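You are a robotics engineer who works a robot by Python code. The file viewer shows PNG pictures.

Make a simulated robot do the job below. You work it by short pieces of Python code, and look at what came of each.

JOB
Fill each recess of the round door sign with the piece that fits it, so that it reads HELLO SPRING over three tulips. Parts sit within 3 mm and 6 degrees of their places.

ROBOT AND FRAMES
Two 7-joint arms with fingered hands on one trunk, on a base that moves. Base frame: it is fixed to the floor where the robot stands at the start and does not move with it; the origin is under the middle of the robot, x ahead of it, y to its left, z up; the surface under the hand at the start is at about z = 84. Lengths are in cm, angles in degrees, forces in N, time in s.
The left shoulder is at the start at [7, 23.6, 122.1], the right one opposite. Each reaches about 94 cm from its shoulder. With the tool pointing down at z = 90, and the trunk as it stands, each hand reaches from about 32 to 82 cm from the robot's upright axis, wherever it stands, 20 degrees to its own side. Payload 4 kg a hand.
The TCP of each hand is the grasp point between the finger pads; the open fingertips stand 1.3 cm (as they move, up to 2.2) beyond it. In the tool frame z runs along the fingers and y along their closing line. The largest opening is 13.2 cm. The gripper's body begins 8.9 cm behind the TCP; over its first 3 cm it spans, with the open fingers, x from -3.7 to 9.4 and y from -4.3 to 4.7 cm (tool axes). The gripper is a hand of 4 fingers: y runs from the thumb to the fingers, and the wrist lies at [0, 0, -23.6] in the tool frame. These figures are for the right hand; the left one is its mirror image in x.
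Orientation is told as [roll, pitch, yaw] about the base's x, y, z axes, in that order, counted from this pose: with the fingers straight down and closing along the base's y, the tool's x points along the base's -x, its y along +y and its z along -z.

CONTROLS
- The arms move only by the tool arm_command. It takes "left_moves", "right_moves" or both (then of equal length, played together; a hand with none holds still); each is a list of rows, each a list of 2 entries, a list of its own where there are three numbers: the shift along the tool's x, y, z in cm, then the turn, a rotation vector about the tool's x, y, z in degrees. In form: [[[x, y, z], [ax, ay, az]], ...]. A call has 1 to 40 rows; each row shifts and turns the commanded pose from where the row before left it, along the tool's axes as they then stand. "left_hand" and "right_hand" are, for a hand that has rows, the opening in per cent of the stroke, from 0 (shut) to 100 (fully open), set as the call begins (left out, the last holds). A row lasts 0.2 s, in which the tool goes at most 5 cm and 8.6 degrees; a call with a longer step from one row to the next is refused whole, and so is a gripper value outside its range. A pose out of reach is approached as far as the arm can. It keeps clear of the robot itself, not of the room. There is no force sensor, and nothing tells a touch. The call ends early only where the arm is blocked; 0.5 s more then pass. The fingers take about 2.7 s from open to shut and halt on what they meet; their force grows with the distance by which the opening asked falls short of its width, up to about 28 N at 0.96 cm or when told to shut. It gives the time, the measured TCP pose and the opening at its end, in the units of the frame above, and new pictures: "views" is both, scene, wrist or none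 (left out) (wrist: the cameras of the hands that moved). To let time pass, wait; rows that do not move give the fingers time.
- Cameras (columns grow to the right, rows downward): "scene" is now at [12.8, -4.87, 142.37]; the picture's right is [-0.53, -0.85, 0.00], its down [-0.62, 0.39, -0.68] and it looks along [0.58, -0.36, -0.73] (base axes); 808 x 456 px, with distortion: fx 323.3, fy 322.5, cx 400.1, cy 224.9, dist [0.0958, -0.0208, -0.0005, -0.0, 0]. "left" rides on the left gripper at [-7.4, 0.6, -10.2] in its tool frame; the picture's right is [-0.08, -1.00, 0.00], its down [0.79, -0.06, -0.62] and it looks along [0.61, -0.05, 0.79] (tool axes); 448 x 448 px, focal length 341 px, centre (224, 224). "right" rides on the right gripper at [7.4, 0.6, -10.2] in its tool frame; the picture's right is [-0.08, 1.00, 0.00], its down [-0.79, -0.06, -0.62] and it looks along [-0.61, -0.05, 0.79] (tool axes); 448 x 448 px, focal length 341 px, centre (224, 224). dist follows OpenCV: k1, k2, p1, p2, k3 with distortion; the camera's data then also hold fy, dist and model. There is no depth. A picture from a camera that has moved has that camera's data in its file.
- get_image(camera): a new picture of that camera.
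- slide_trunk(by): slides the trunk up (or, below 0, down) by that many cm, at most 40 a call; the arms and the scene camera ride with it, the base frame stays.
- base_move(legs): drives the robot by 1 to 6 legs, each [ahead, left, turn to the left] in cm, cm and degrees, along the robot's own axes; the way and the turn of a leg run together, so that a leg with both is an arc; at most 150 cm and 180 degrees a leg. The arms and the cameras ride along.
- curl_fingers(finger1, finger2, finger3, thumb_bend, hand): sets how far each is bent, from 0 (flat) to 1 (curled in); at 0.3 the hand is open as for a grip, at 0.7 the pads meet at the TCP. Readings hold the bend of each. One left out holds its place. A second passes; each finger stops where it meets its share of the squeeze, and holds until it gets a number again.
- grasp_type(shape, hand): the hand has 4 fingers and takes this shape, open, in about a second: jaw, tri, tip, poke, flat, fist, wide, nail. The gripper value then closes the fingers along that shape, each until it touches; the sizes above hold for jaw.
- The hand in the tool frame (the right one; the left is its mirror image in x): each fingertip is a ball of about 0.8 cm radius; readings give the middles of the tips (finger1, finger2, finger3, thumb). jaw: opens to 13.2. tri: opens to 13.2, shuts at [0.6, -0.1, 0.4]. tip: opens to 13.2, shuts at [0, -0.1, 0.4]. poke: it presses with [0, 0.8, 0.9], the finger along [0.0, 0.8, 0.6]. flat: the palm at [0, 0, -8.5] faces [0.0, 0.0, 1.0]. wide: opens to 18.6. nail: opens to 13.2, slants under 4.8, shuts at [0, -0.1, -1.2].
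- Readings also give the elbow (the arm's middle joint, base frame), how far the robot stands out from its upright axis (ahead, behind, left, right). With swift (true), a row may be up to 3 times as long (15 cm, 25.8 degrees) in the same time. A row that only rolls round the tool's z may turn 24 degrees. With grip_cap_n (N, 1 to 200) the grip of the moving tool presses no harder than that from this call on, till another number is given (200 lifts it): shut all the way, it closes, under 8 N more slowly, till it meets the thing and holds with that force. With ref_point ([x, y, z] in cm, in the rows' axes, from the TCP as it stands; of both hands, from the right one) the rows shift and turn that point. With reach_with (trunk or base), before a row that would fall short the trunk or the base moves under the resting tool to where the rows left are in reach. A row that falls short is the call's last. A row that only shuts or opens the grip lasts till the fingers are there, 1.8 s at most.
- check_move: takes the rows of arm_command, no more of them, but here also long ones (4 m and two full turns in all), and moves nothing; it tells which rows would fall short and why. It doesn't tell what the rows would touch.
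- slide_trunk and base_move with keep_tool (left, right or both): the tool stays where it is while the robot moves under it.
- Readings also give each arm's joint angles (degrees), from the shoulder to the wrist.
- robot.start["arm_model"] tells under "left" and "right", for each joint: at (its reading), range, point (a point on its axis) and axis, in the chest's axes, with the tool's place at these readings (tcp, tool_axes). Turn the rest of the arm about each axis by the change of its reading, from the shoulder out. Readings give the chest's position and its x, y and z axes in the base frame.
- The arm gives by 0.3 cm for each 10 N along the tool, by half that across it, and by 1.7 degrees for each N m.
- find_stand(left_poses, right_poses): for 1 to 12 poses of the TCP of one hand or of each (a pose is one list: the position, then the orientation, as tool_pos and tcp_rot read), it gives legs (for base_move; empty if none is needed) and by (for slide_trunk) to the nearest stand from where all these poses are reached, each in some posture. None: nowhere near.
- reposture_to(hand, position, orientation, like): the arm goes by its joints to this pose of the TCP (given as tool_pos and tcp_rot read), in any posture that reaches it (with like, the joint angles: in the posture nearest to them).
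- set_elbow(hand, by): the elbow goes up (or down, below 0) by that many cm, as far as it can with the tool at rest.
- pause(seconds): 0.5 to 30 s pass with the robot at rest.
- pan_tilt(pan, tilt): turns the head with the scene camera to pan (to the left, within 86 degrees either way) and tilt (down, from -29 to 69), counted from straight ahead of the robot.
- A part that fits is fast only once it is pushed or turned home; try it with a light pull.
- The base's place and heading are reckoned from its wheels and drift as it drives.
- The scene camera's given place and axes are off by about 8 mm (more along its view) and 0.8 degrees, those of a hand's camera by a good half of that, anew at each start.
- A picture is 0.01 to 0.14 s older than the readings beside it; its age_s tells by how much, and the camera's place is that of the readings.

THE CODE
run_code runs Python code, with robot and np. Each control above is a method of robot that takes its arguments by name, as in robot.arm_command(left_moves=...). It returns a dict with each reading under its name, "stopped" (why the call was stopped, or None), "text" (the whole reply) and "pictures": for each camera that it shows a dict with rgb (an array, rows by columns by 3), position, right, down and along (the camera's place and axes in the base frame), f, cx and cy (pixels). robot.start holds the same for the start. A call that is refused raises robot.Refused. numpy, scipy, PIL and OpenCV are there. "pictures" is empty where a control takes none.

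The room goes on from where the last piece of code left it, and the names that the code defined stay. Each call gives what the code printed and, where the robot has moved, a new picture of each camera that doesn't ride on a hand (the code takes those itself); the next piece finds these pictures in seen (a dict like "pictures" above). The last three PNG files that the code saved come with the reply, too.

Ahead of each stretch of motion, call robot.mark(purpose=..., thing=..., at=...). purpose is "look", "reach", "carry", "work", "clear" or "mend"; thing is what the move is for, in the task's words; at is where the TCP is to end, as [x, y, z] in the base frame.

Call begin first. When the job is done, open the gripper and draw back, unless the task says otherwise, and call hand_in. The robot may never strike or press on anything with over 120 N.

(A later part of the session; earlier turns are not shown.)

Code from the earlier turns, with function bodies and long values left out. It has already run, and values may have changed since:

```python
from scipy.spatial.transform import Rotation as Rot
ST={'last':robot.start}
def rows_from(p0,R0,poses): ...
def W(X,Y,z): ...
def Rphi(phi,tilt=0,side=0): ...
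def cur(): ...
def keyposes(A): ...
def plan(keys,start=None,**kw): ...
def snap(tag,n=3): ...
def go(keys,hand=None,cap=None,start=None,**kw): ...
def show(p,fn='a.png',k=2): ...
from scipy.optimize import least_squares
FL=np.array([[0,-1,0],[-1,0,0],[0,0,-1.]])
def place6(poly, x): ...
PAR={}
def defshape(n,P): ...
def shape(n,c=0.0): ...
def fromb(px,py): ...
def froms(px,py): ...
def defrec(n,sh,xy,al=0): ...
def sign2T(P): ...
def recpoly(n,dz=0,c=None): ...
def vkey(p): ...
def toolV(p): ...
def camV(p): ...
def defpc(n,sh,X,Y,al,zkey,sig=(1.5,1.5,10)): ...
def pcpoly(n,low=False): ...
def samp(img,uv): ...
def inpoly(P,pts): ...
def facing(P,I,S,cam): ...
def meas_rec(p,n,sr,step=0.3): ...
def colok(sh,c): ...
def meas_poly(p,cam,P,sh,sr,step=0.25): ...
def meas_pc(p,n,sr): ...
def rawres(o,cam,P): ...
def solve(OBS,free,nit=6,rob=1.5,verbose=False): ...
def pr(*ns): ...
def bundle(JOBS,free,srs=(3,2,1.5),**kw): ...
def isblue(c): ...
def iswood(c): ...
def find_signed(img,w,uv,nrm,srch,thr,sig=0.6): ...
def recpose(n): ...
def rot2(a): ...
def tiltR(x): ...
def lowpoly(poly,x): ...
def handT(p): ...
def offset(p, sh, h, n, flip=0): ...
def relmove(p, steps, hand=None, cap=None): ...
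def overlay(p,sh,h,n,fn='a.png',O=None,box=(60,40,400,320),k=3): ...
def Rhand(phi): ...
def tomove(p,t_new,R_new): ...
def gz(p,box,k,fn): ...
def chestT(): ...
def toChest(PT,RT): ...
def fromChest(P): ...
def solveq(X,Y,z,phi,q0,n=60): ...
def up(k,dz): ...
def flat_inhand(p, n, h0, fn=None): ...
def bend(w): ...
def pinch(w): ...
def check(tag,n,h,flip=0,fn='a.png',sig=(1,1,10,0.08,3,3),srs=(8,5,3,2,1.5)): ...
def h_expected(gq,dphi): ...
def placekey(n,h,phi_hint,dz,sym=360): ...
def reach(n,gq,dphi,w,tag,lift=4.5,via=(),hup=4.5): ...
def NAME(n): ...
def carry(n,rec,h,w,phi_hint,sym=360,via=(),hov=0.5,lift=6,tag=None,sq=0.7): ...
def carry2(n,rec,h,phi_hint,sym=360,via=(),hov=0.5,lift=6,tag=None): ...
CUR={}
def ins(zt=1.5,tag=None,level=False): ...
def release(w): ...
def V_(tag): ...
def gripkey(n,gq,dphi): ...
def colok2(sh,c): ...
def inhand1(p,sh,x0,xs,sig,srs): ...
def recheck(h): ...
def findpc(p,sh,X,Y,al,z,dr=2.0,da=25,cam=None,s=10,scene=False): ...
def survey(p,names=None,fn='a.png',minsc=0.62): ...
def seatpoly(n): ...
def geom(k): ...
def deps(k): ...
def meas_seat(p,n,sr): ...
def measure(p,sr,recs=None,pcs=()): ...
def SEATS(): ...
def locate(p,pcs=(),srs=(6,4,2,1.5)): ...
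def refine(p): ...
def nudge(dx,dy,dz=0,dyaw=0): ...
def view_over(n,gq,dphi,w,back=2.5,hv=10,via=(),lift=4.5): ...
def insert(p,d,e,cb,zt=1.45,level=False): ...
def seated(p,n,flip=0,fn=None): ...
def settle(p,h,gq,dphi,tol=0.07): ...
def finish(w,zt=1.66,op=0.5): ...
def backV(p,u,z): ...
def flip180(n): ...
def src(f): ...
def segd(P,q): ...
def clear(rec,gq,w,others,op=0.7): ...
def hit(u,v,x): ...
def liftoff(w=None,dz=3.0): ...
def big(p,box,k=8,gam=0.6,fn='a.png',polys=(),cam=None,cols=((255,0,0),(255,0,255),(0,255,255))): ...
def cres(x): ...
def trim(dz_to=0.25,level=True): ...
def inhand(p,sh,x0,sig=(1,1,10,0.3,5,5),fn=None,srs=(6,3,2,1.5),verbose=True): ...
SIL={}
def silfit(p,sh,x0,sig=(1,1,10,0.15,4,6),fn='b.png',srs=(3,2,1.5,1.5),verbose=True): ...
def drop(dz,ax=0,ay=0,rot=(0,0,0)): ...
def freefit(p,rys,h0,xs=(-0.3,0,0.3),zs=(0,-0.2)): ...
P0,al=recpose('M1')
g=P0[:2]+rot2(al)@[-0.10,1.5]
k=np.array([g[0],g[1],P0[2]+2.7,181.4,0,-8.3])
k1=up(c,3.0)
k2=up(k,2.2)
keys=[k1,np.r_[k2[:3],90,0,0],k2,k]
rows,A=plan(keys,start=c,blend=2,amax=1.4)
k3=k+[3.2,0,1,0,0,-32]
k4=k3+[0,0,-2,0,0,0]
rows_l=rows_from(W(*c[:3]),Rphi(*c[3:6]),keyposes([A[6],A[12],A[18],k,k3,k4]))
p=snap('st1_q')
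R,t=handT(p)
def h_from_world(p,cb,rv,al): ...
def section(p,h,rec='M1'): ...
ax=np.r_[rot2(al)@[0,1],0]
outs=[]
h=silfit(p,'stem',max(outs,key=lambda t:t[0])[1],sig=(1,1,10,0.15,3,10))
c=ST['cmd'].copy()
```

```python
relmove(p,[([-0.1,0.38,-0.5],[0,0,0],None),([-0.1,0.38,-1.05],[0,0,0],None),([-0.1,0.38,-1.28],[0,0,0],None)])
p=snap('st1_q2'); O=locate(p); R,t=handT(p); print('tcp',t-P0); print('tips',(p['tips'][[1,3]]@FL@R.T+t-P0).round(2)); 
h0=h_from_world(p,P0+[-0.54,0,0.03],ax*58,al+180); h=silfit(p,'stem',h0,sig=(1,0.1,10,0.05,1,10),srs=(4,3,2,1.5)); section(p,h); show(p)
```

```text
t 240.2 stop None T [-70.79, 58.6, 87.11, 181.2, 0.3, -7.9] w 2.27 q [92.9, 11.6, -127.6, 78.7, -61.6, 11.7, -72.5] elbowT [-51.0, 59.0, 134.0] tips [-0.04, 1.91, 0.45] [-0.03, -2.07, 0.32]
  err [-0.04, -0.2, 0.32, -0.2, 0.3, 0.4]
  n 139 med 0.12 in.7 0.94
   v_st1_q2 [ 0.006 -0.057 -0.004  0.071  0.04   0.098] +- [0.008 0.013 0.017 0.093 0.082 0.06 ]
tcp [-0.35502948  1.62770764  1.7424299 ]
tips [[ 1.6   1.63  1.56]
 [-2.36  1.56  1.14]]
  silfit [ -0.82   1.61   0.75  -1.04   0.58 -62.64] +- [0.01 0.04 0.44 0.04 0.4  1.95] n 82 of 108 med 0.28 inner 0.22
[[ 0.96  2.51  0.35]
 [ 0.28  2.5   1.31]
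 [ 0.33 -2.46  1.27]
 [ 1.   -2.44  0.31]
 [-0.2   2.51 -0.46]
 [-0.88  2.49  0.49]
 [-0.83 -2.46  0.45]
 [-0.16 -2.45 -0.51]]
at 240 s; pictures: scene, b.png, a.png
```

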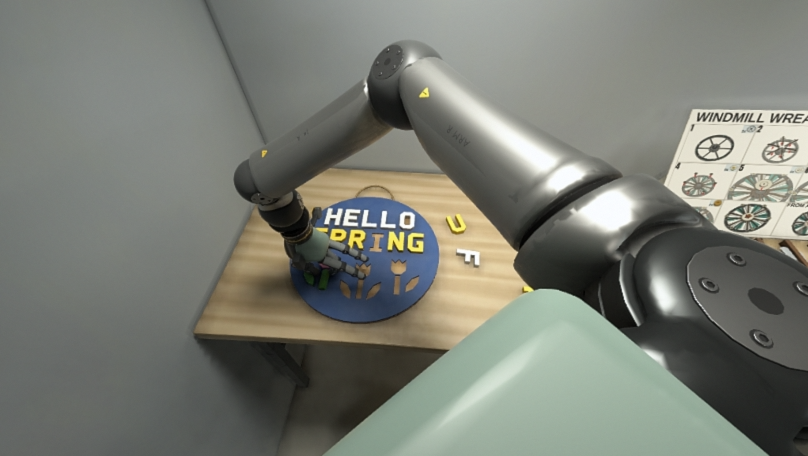

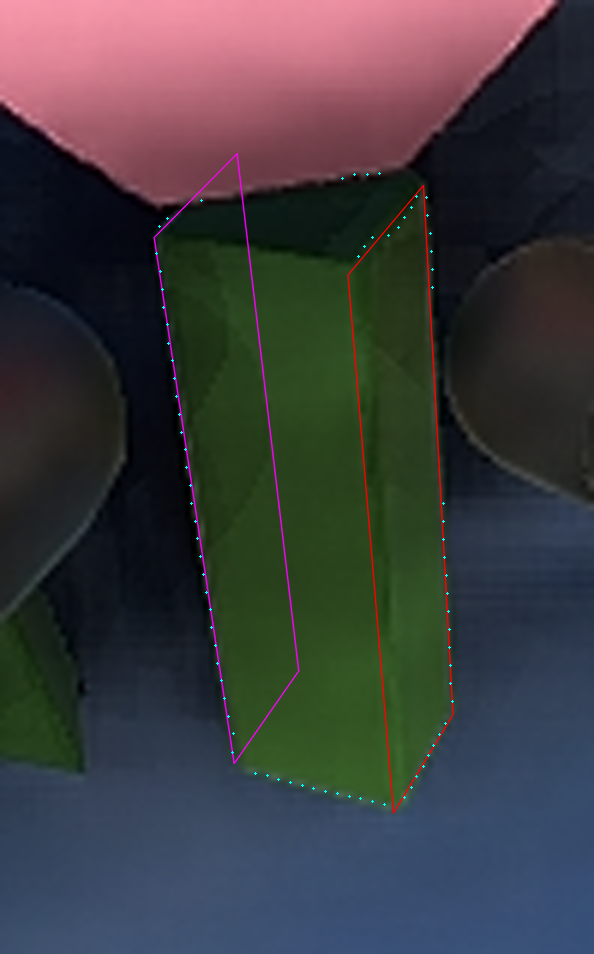

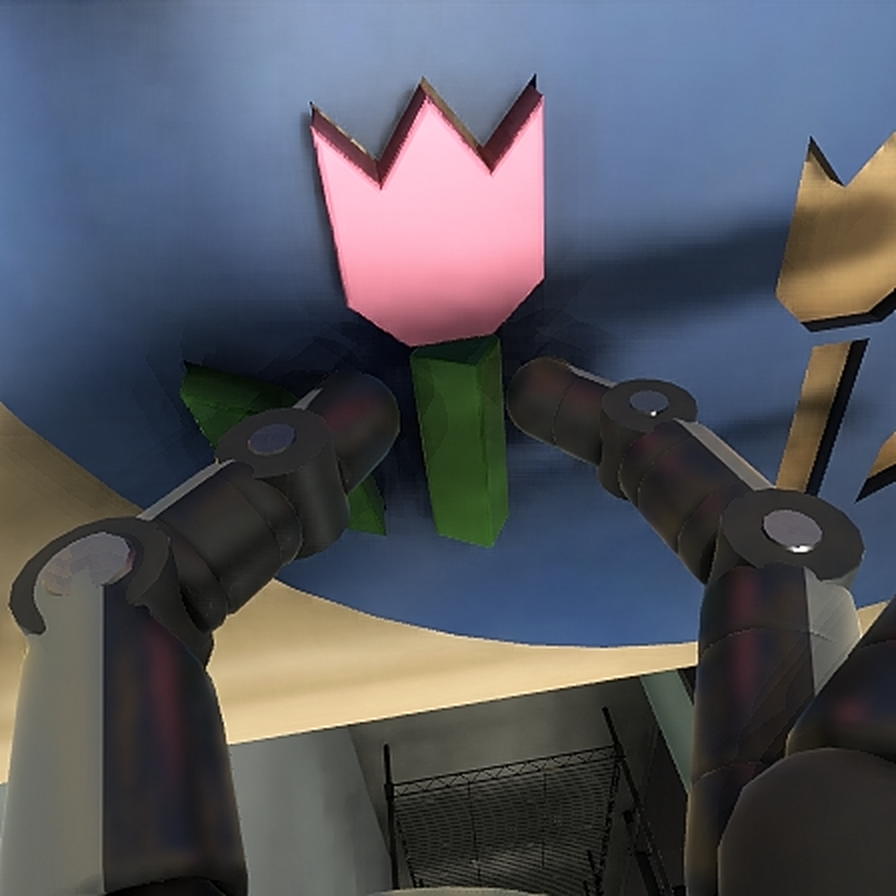

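```python
relmove(p,[([0.17,0.0,-0.03],[0,0,0],None)])
p=snap('st1_q3'); O=locate(p); R,t=handT(p); print('tcp',t-P0); print('tips',(p['tips'][[1,3]]@FL@R.T+t-P0).round(2)); 
h0=h_from_world(p,P0+[-0.54,0,0.03],ax*56,al+180); h=silfit(p,'stem',h0,sig=(1,0.1,10,0.05,1,10),srs=(4,3,2,1.5)); section(p,h); show(p)
```

```text
t 240.9 stop None T [-70.91, 58.51, 87.25, 181.2, 0.3, -7.7] w 2.09 q [93.0, 12.0, -127.5, 79.1, -61.5, 11.6, -72.4] elbowT [-51.0, 59.0, 134.0] tips [-0.04, 1.91, 0.45] [0.04, -2.03, 0.45]
  err [-0.34, -0.29, 0.49, -0.2, 0.3, 0.6]
  n 144 med 0.12 in.7 0.92
   v_st1_q3 [ 0.072  0.038 -0.043  0.064  0.047  0.063] +- [0.008 0.013 0.017 0.093 0.081 0.059]
tcp [-0.30119357  1.62822395  1.82374376]
tips [[ 1.65  1.63  1.63]
 [-2.25  1.63  1.11]]
  silfit [ -0.78   1.59   1.54  -1.07  -0.07 -63.42] +- [0.01 0.04 0.43 0.04 0.33 1.77] n 85 of 106 med 0.27 inner -0.11
[[ 0.95  2.53  0.44]
 [ 0.3   2.5   1.4 ]
 [ 0.36 -2.46  1.26]
 [ 1.01 -2.42  0.29]
 [-0.22  2.54 -0.36]
 [-0.88  2.5   0.6 ]
 [-0.82 -2.45  0.46]
 [-0.16 -2.41 -0.51]]
at 241 s; pictures: scene, b.png, a.png
```

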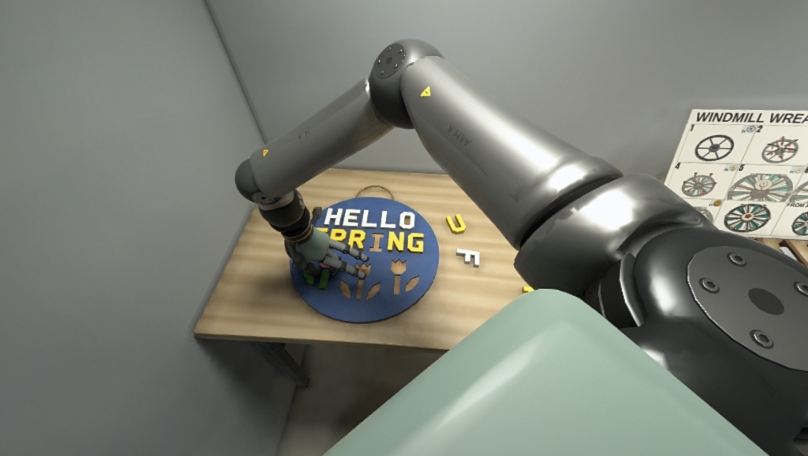

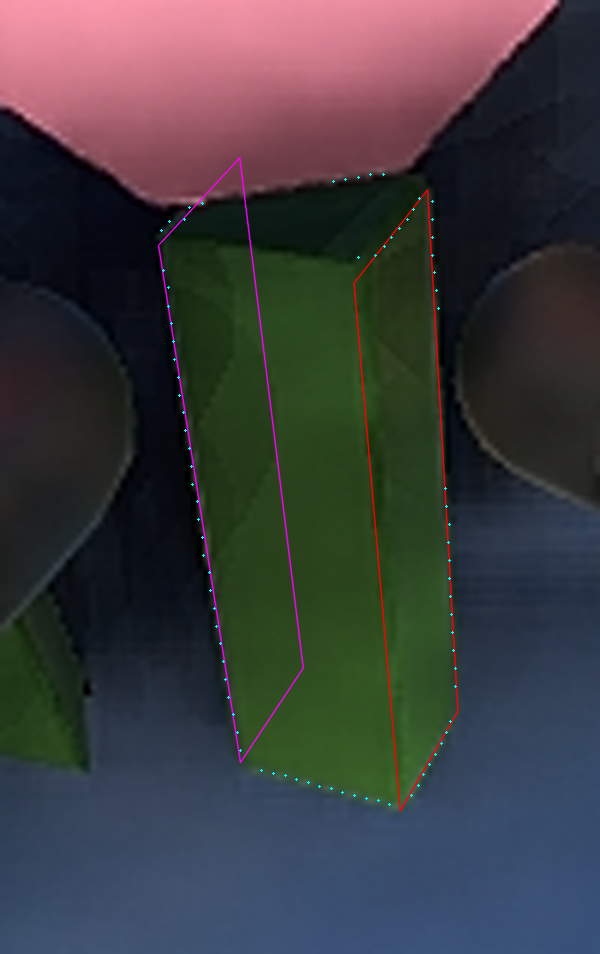

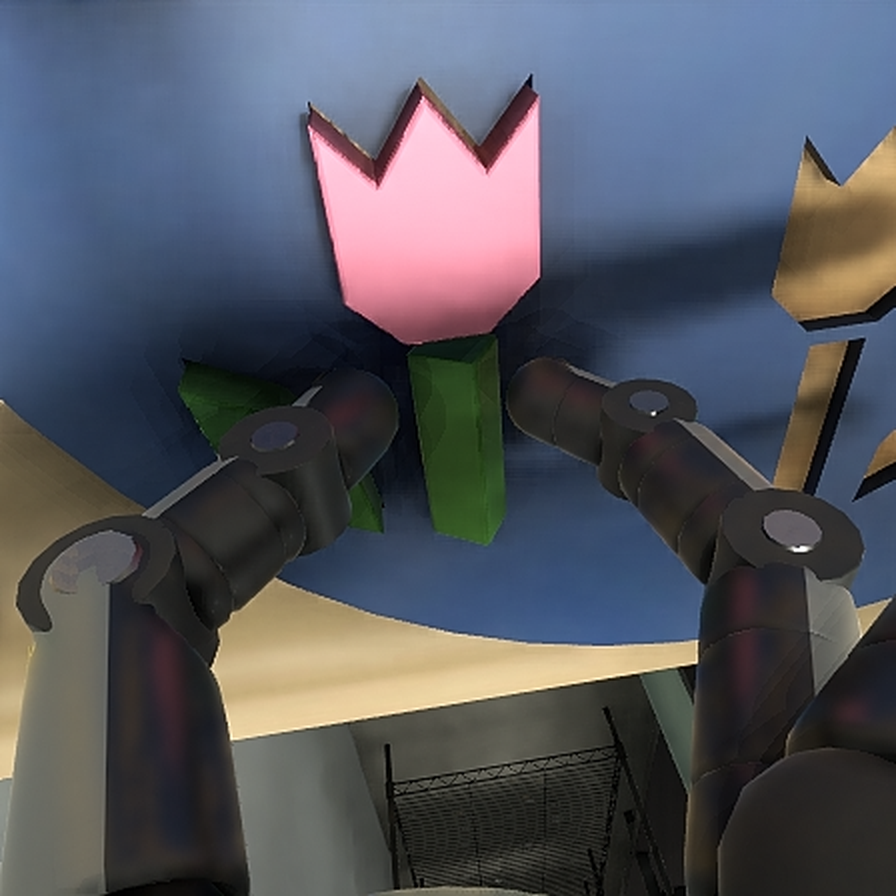

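```python
relmove(p,[([-0.05,0.0,0.45],[0,2.5,0],None),([-0.1,0.0,0.45],[0,5,0],None),([-0.1,0.0,0.2],[0,5,0],None)])
p=snap('st1_q4'); O=locate(p); R,t=handT(p); print('tcp',t-P0); print('tips',(p['tips'][[1,3]]@FL@R.T+t-P0).round(2)); 
h0=h_from_world(p,P0+[-0.54,0,0.03],ax*56,al+180); h=silfit(p,'stem',h0,sig=(1,0.1,10,0.05,1,10),srs=(4,3,2,1.5)); section(p,h); show(p)
```

```text
t 241.9 stop None T [-70.46, 58.6, 87.05, 181.3, 0.4, -3.5] w 2.19 q [93.4, 16.3, -126.6, 84.5, -58.0, 7.1, -71.5] elbowT [-49.0, 60.0, 134.0] tips [-0.04, 1.91, 0.45] [0.02, -2.12, 0.47]
  err [0.21, -0.2, 0.09, -0.06, 0.29, -0.2]
  n 132 med 0.13 in.7 0.95
   v_st1_q4 [-0.07  -0.111 -0.008  0.068  0.061  0.094] +- [0.007 0.012 0.015 0.097 0.083 0.06 ]
tcp [-0.11669034  1.63280441  1.69236775]
tips [[ 1.82  1.64  1.36]
 [-2.2   1.61  1.1 ]]
  silfit [ -0.69   1.56   0.79  -0.86   0.07 -60.16] +- [0.02 0.03 0.38 0.04 0.37 1.84] n 84 of 110 med 0.26 inner 0.27
[[ 0.97  2.56  0.42]
 [ 0.33  2.54  1.39]
 [ 0.36 -2.41  1.3 ]
 [ 1.   -2.39  0.32]
 [-0.22  2.57 -0.36]
 [-0.86  2.55  0.62]
 [-0.82 -2.41  0.52]
 [-0.18 -2.38 -0.46]]
at 242 s; pictures: scene, b.png, a.png
```

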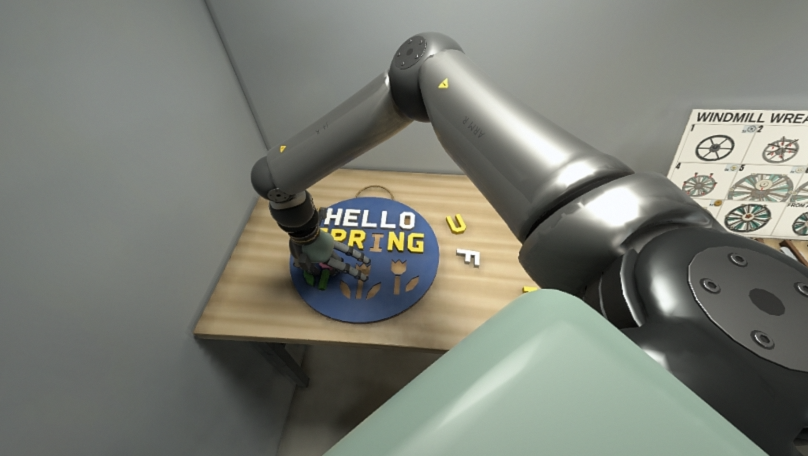

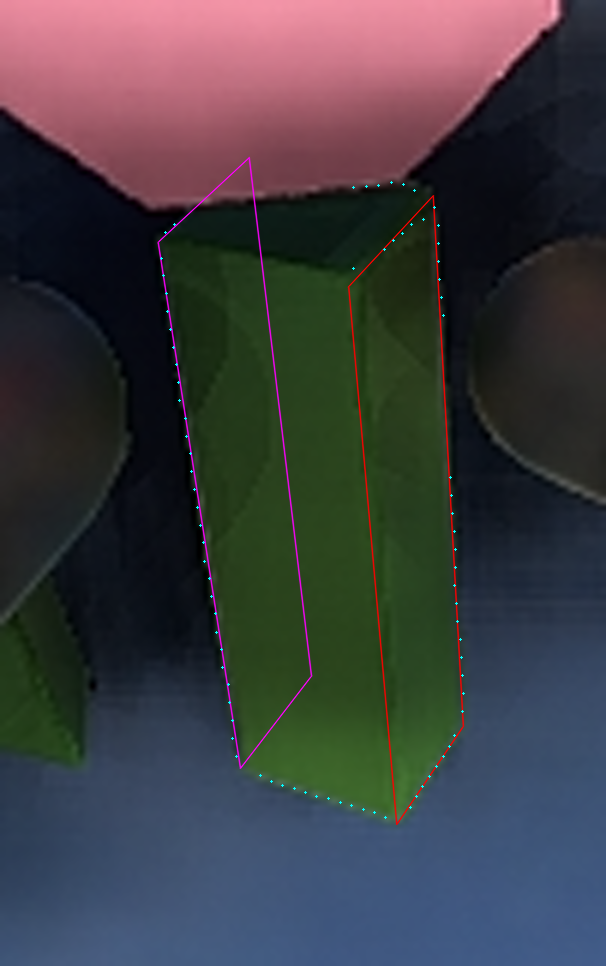

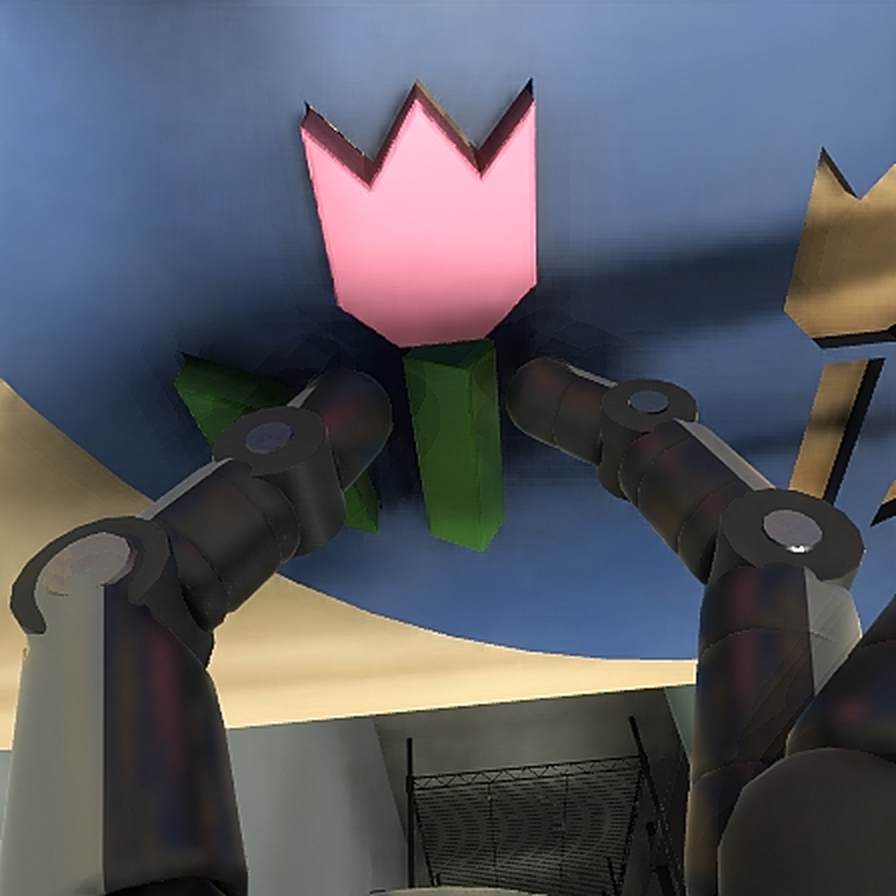

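```python
pinch(0.65)
p=snap('st1_q5'); O=locate(p); R,t=handT(p); print('tcp',t-P0); print('tips',(p['tips'][[1,3]]@FL@R.T+t-P0).round(2)); 
h=silfit(p,'stem',h,sig=(1,0.1,10,0.1,1,10),srs=(5,3,2,1.5)); section(p,h); big(p,(175,150,275,300),k=7,fn='a.png')
```

```text
pinch t 243.2 [0.01, 0.7, 0.01, 0.64] gap 0.64 [0.01 0.79 0.44] [ 0.07 -1.61  0.12]
  n 145 med 0.12 in.7 0.92
   v_st1_q5 [-0.029 -0.072 -0.019  0.097  0.035  0.082] +- [0.007 0.012 0.014 0.095 0.081 0.056]
tcp [0.11078826 1.64524596 1.69450731]
tips [[ 0.93  1.68  1.31]
 [-1.49  1.68  1.47]]
  silfit [ -0.28   1.62   0.48  -0.77   0.46 -49.16] +- [0.02 0.04 0.37 0.06 0.59 1.69] n 58 of 111 med 0.23 inner None
[[ 0.88  2.5   0.53]
 [ 0.06  2.49  1.36]
 [ 0.09 -2.46  1.33]
 [ 0.91 -2.45  0.49]
 [-0.14  2.5  -0.47]
 [-0.96  2.49  0.37]
 [-0.92 -2.46  0.33]
 [-0.1  -2.45 -0.5 ]]
at 243 s; pictures: scene, b.png, a.png
```

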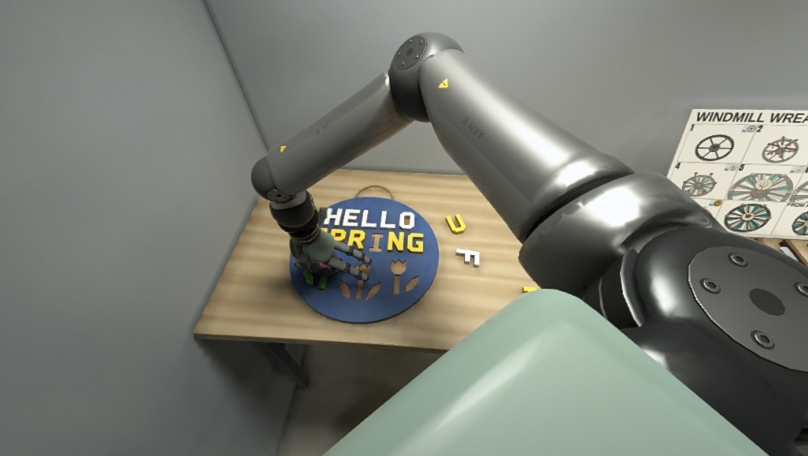

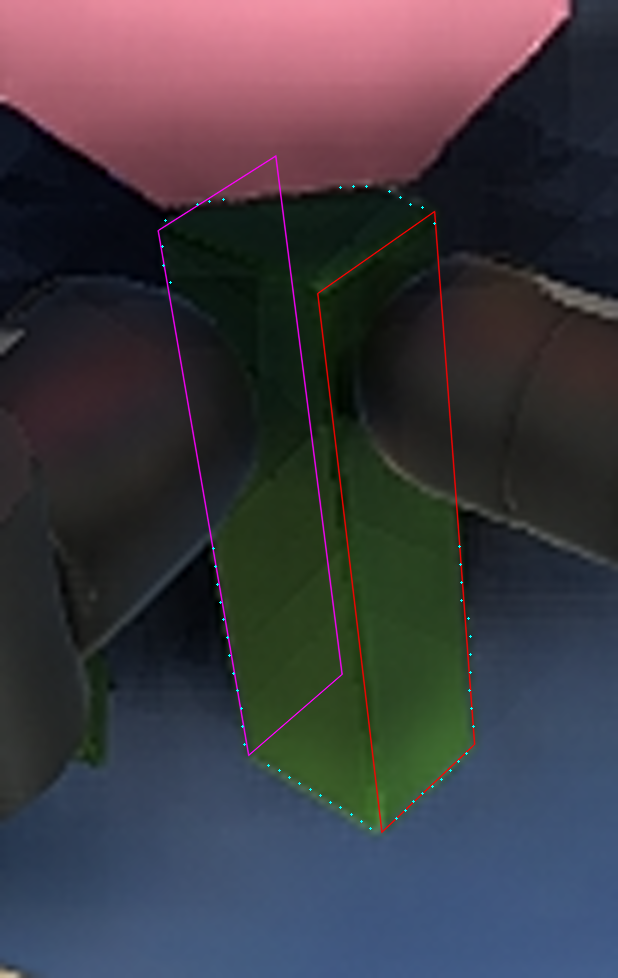

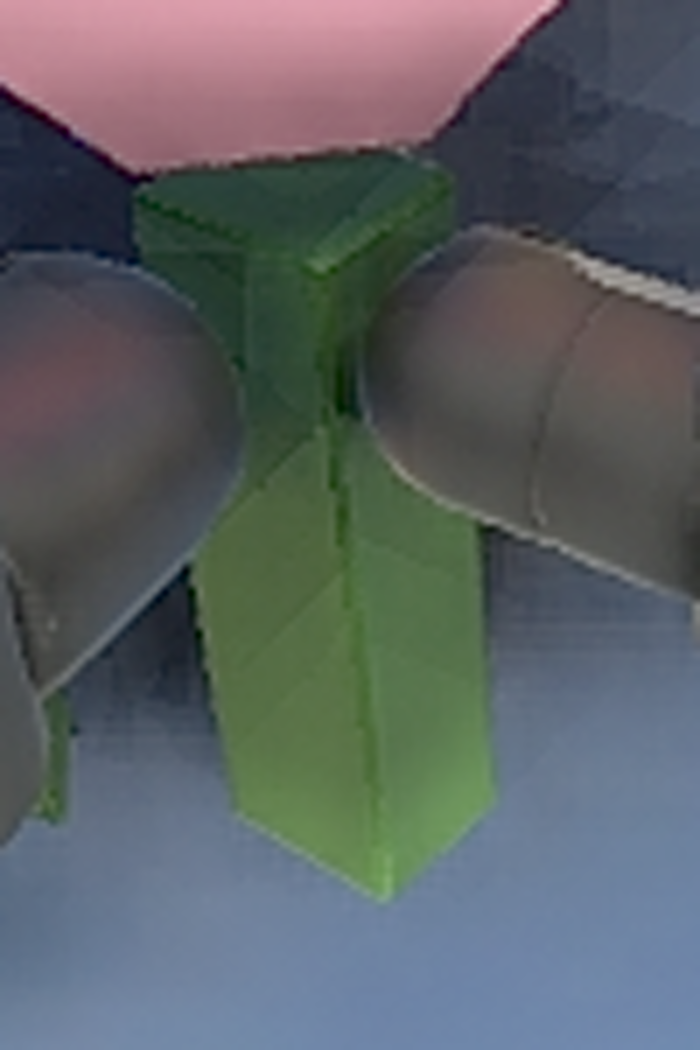

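```python
print('err now',np.round(cur()-ST['cmd'],2))
pv=P0+np.array([-0.99,1.65,0.335])
robot.mark(purpose='mend',thing=NAME('st1'),at=W(*(ST['cmd'][:3]+[-0.2,0,-0.1])).tolist())
relmove(p,[([-0.025,0,-0.05],[0,-4.5,0],pv),([0.02,0,-0.12],[0,-8.5,0],pv),([0.12,0,-0.21],[0,-12.5,0],pv),([0.24,0,-0.29],[0,-15.5,0],pv)])
def look(tag,ths,cbs=((-0.4,0,-0.1),(-0.2,0,-0.15),(-0.55,0,0))):
    p=snap(tag); O=locate(p); R,t=handT(p); print('tcp',(t-P0).round(2)); print('tips',(p['tips'][[1,3]]@FL@R.T+t-P0).round(2)); outs=[]
    for th in ths:
        for cb in cbs:
            try: h=silfit(p,'stem',h_from_world(p,P0+cb,ax*th,al+180),sig=(1,0.1,10,0.1,1.5,10),fn=None,srs=(5,3,2,1.5),verbose=False); outs.append((SIL['sc'],h))
            except Exception as ex: pass
    h=silfit(p,'stem',max(outs,key=lambda t:t[0])[1],sig=(1,0.1,10,0.1,1.5,10)); CUR.update(p=p,flip=180); recheck(h); section(p,h); big(p,(165,150,285,300),k=7,fn='a.png'); return p,h
p,h=look('st1_q6',(22,30,38,45))
```

```text
err now [ 0.4  -0.21  0.17 -0.16  0.19 -0.3 ]
t 244.5 stop None T [-70.72, 58.72, 87.3, 181.3, -0.2, -18.7] w 10.48 q [90.6, 0.3, -132.2, 62.8, -70.5, 23.4, -78.4] elbowT [-56.0, 55.0, 132.0] tips [-0.01, 0.92, 0.48] [0.01, -1.28, 0.16]
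  err [0.12, -0.07, 0.39, -0.14, 0.06, 0.1]
  n 207 med 0.11 in.7 0.96
   v_st1_q6 [-0.098 -0.056 -0.049  0.069  0.074  0.092] +- [0.009 0.012 0.018 0.075 0.071 0.054]
tcp [-0.34  1.68  1.86]
tips [[ 0.69  1.69  1.7 ]
 [-1.5   1.66  1.3 ]]
  silfit [ -0.44   1.6   -0.02  -1.04   0.14 -56.51] +- [0.02 0.05 0.43 0.06 0.5  1.68] n 56 of 109 med 0.09 inner -0.12
  OFFSET [-0.42   0.064 -0.11 ] rot [-1.13 37.82 -0.1 ]
[[ 0.92  2.54  0.64]
 [-0.    2.55  1.36]
 [-0.   -2.41  1.37]
 [ 0.92 -2.41  0.66]
 [ 0.05  2.54 -0.48]
 [-0.87  2.54  0.23]
 [-0.87 -2.41  0.25]
 [ 0.05 -2.41 -0.46]]
at 244 s; pictures: scene, b.png, a.png
```

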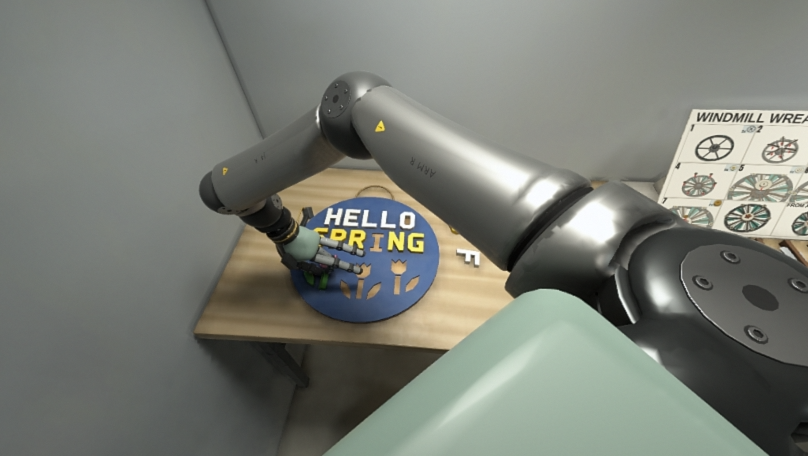

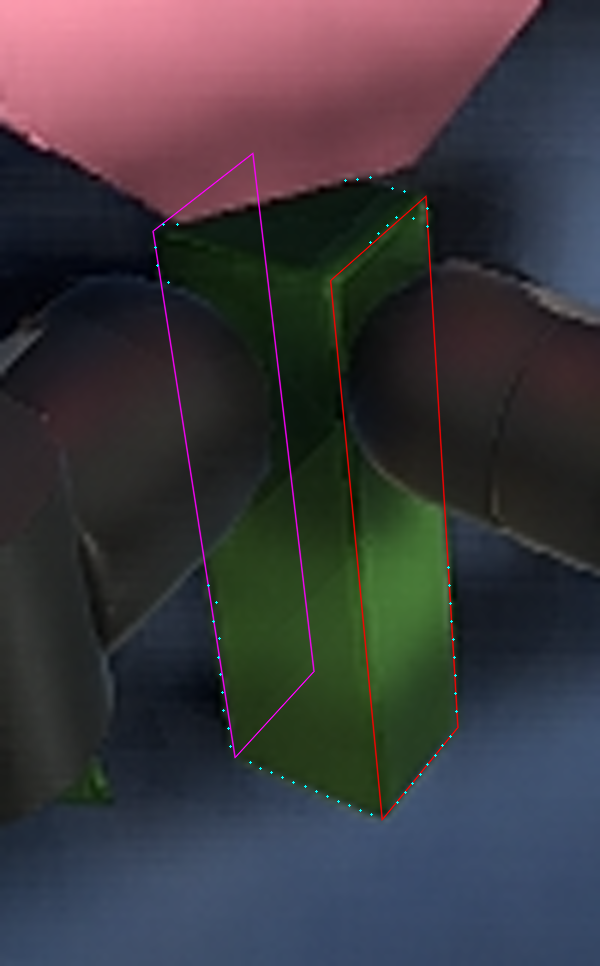

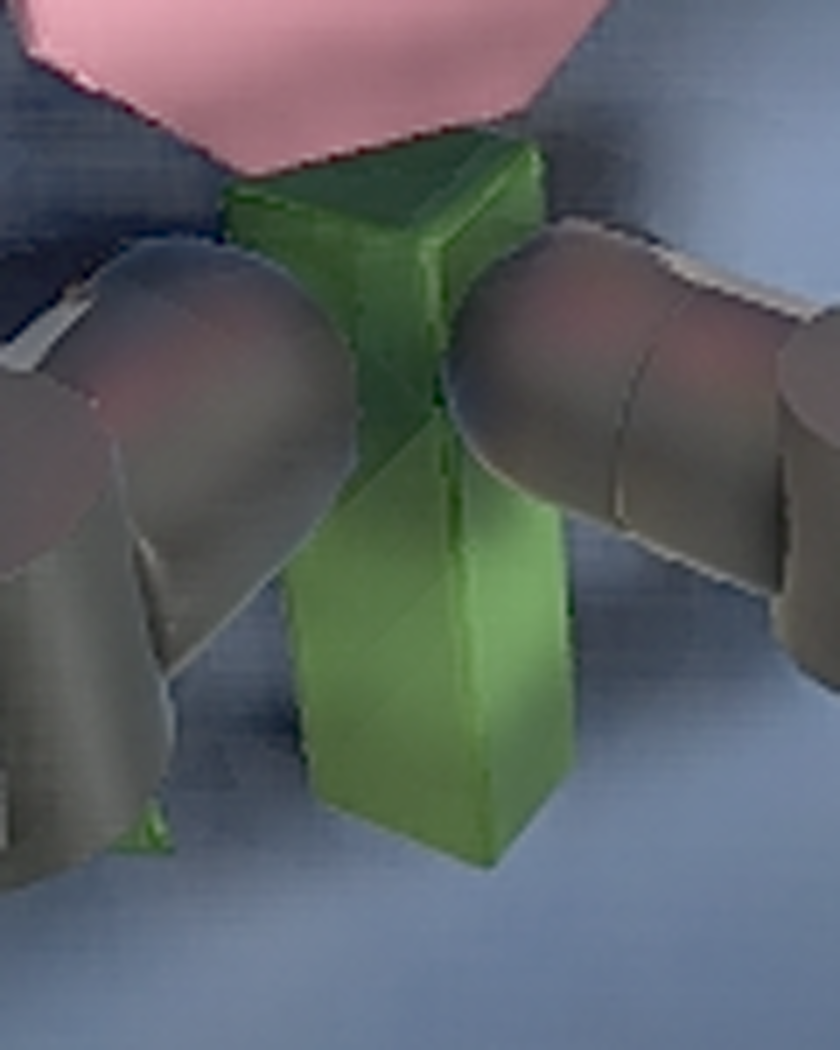

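```python
pv=P0+np.array([0.05,1.65,-0.475])
steps=[([0.1,0,0.03],[0,-3,0],pv),([0.25,0,0.06],[0,-6,0],pv),([0.42,0,0.08],[0,-8.5,0],pv),([0.52,0,0.08],[0,-10,0],pv)]
def relrows(p,steps):
    R,t=toolV(p); poses=[]
    for dp,dr,pv in steps:
        Q=Rot.from_rotvec(np.radians(dr)).as_matrix(); pv=t if pv is None else pv; poses.append((pv+Q@(t-pv)+np.array(dp),Q@R))
    return rows_from(t,R,poses)
tx=robot.check_move(right_moves=relrows(p,steps))['text']; print(tx)
if 'every row' in tx:
    relmove(p,steps); p,h=look('st1_q7',(20,26,32,38),((-0.1,0,-0.2),(-0.25,0,-0.15),(-0.4,0,-0.1)))
```

```text
every row is in reach
right fingertips at the last pose, as now bent (base frame): [[86.3, -13.2, 93.0], [90.8, -6.8, 87.0], [83.5, -9.5, 93.0], [92.4, -5.6, 86.1]]
t 245.8 stop None T [-70.55, 58.65, 87.08, 181.0, -0.1, -28.6] w 10.37 q [84.0, -14.6, -147.0, 39.1, -79.2, 40.7, -90.3] elbowT [-61.0, 48.0, 128.0] tips [0.0, 1.26, 0.51] [0.06, -1.26, 0.06]
  err [0.17, -0.15, 0.19, -0.41, 0.4, 0.19]
  n 194 med 0.1 in.7 0.96
   v_st1_q7 [-0.018 -0.028  0.024  0.024  0.034  0.095] +- [0.013 0.014 0.02  0.077 0.069 0.057]
tcp [-0.05  1.74  1.76]
tips [[ 1.3   1.77  1.91]
 [-1.13  1.78  1.1 ]]
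  silfit [ -0.19   1.55   0.27  -0.79  -0.03 -63.05] +- [0.01 0.05 0.51 0.06 0.37 1.54] n 61 of 110 med 0.13 inner -0.05
  OFFSET [-0.275  0.187 -0.019] rot [-0.68 34.45 -0.03]
[[ 1.02  2.66  0.82]
 [ 0.06  2.66  1.48]
 [ 0.05 -2.3   1.47]
 [ 1.02 -2.3   0.81]
 [ 0.22  2.66 -0.35]
 [-0.74  2.66  0.31]
 [-0.75 -2.29  0.3 ]
 [ 0.21 -2.29 -0.36]]
at 246 s; pictures: scene, b.png, a.png
```

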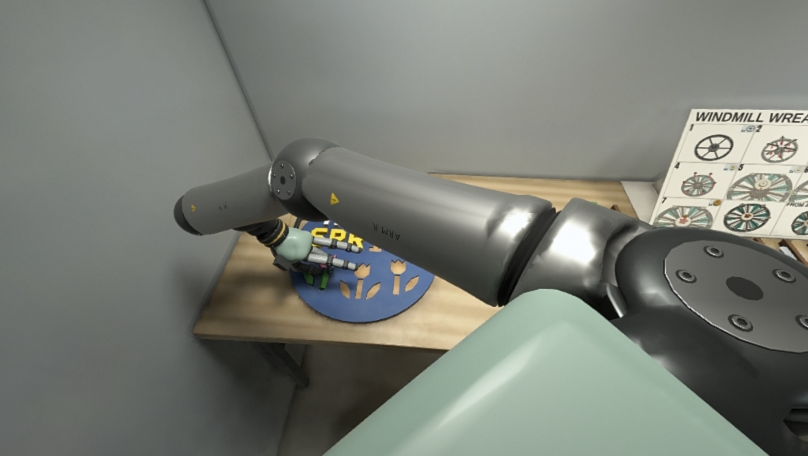

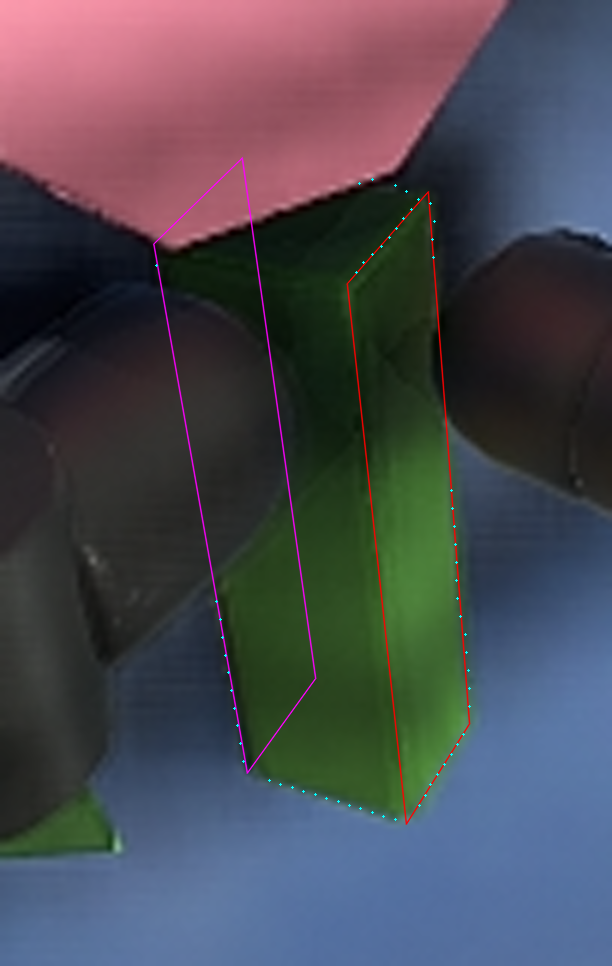

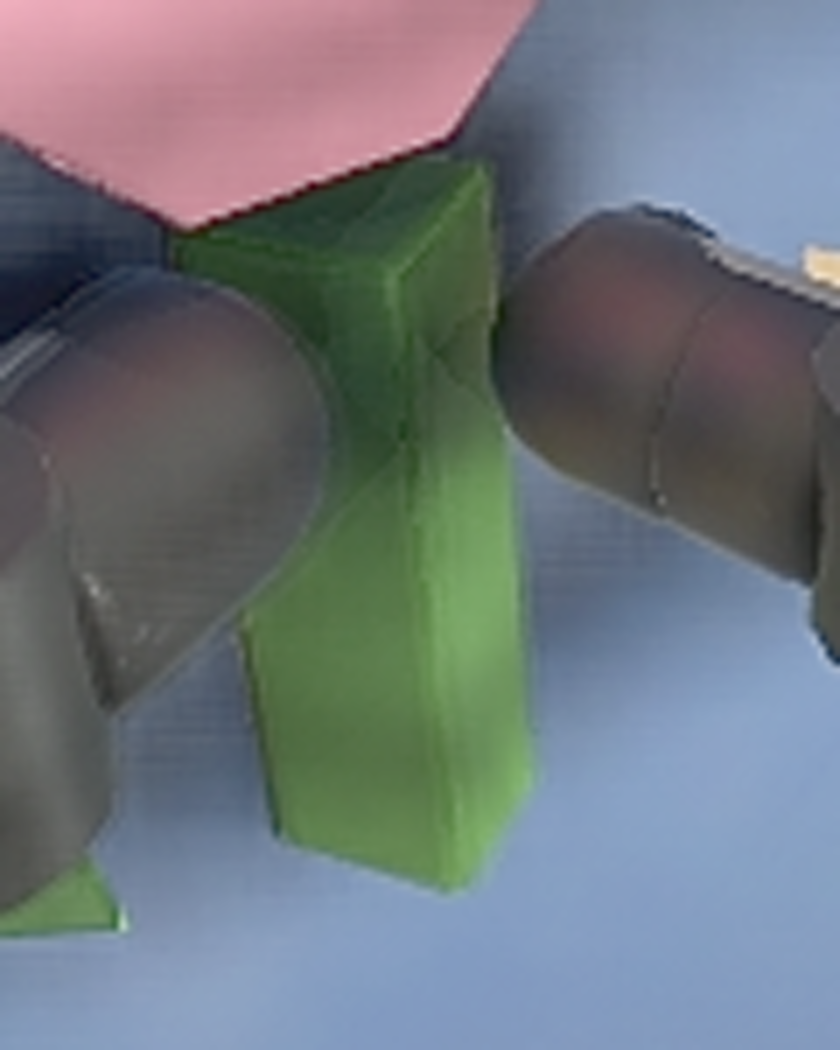

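```python
p,h=look('st1_q8',(20,26,32,38),((-0.1,0,-0.2),(-0.25,0,-0.15),(-0.4,0,-0.1))); print(ST['last']['right_bend']); show(p,) if False else None
big(p,(100,120,330,320),k=4,fn='c.png')
```

```text
n 192 med 0.1 in.7 0.95
   v_st1_q8 [-0.012 -0.023  0.032  0.026  0.039  0.092] +- [0.013 0.014 0.02  0.077 0.069 0.057]
tcp [-0.04  1.75  1.77]
tips [[ 1.31  1.78  1.92]
 [-1.12  1.79  1.11]]
  silfit [ -0.18   1.58  -0.03  -0.82  -0.14 -62.97] +- [0.02 0.05 0.51 0.06 0.43 1.67] n 59 of 110 med 0.09 inner -0.23
  OFFSET [-0.264  0.169 -0.04 ] rot [-0.67 34.37 -0.3 ]
[[ 1.05  2.64  0.8 ]
 [ 0.08  2.64  1.46]
 [ 0.05 -2.32  1.45]
 [ 1.02 -2.32  0.79]
 [ 0.24  2.64 -0.37]
 [-0.72  2.65  0.29]
 [-0.75 -2.31  0.28]
 [ 0.21 -2.31 -0.38]]
[0.01, 0.68, 0.01, 0.65]
at 246 s; pictures: b.png, a.png, c.png
```

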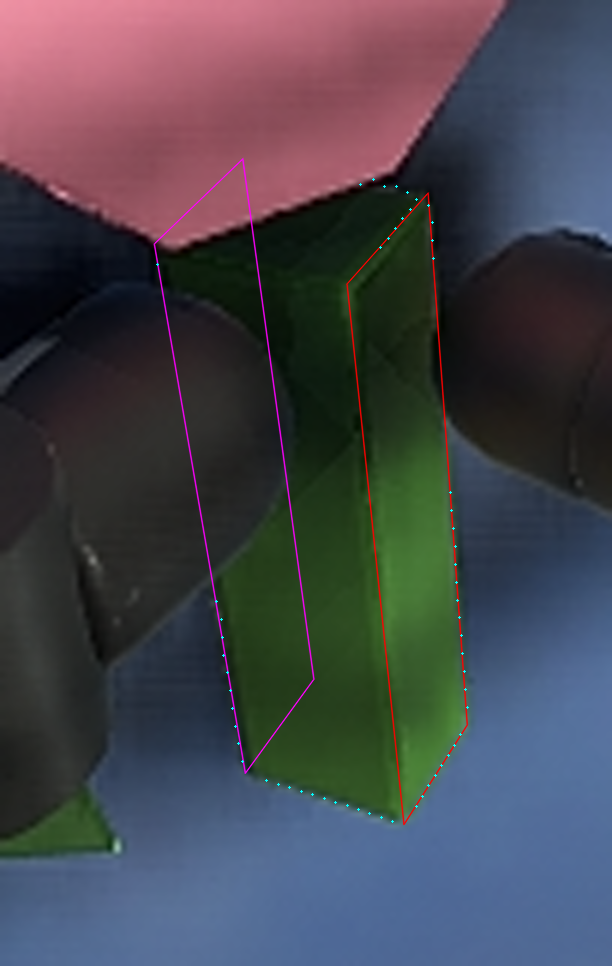

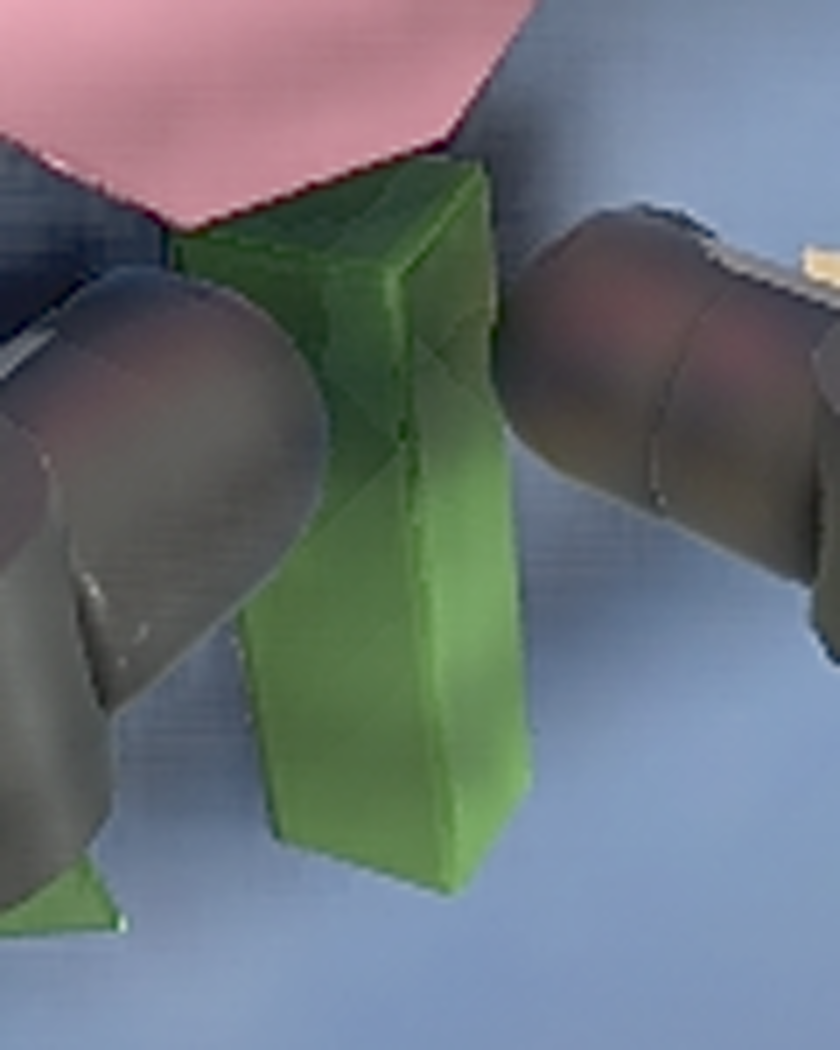

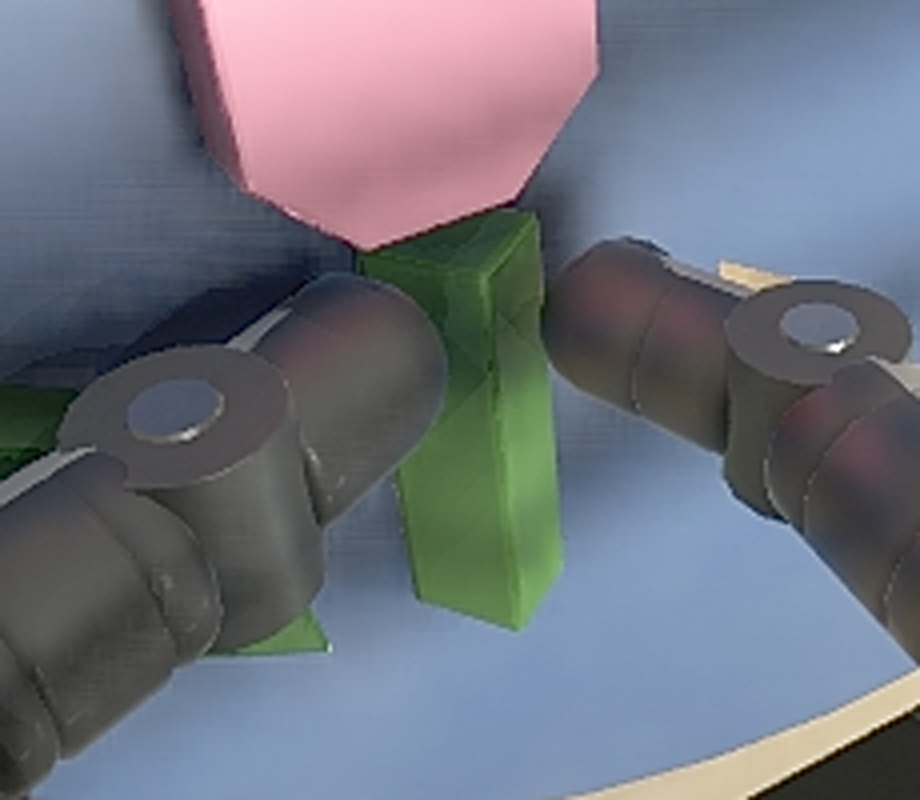

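```python
robot.mark(purpose='mend',thing=NAME('st1'),at=W(*(ST['cmd'][:3]+[0.1,0,-0.28])).tolist())
relmove(p,[([0.05,0,-0.14],[0,0,0],None),([0.1,0,-0.28],[0,0,0],None)]); p,h=look('st1_q9',(18,24,30),((-0.1,0,-0.2),(-0.25,0,-0.15),(0,0,-0.3)))
```

```text
t 246.9 stop None T [-70.8, 58.58, 87.1, 181.2, -0.2, -28.7] w 10.12 q [83.5, -14.9, -147.0, 38.0, -79.5, 40.6, -90.9] elbowT [-61.0, 48.0, 128.0] tips [0.02, 0.99, 0.55] [-0.02, -1.01, 0.15]
  err [-0.18, -0.21, 0.49, -0.21, 0.3, 0.09]
  n 197 med 0.09 in.7 0.97
   v_st1_q9 [-0.084 -0.049 -0.04   0.083  0.112  0.116] +- [0.014 0.014 0.02  0.075 0.068 0.057]
tcp [-0.38  1.66  1.67]
tips [[ 0.76  1.71  1.66]
 [-1.19  1.63  1.05]]
  silfit [ -0.54   1.63  -0.23  -1.04   0.64 -62.61] +- [0.02 0.05 0.62 0.07 0.54 1.9 ] n 51 of 108 med 0.17 inner -0.29
  OFFSET [-0.166  0.028 -0.167] rot [-1.46 34.   -0.52]
[[ 1.13  2.5   0.65]
 [ 0.16  2.52  1.3 ]
 [ 0.14 -2.44  1.36]
 [ 1.11 -2.45  0.71]
 [ 0.34  2.49 -0.53]
 [-0.63  2.51  0.12]
 [-0.66 -2.45  0.19]
 [ 0.31 -2.46 -0.47]]
at 247 s; pictures: scene, b.png, a.png
```

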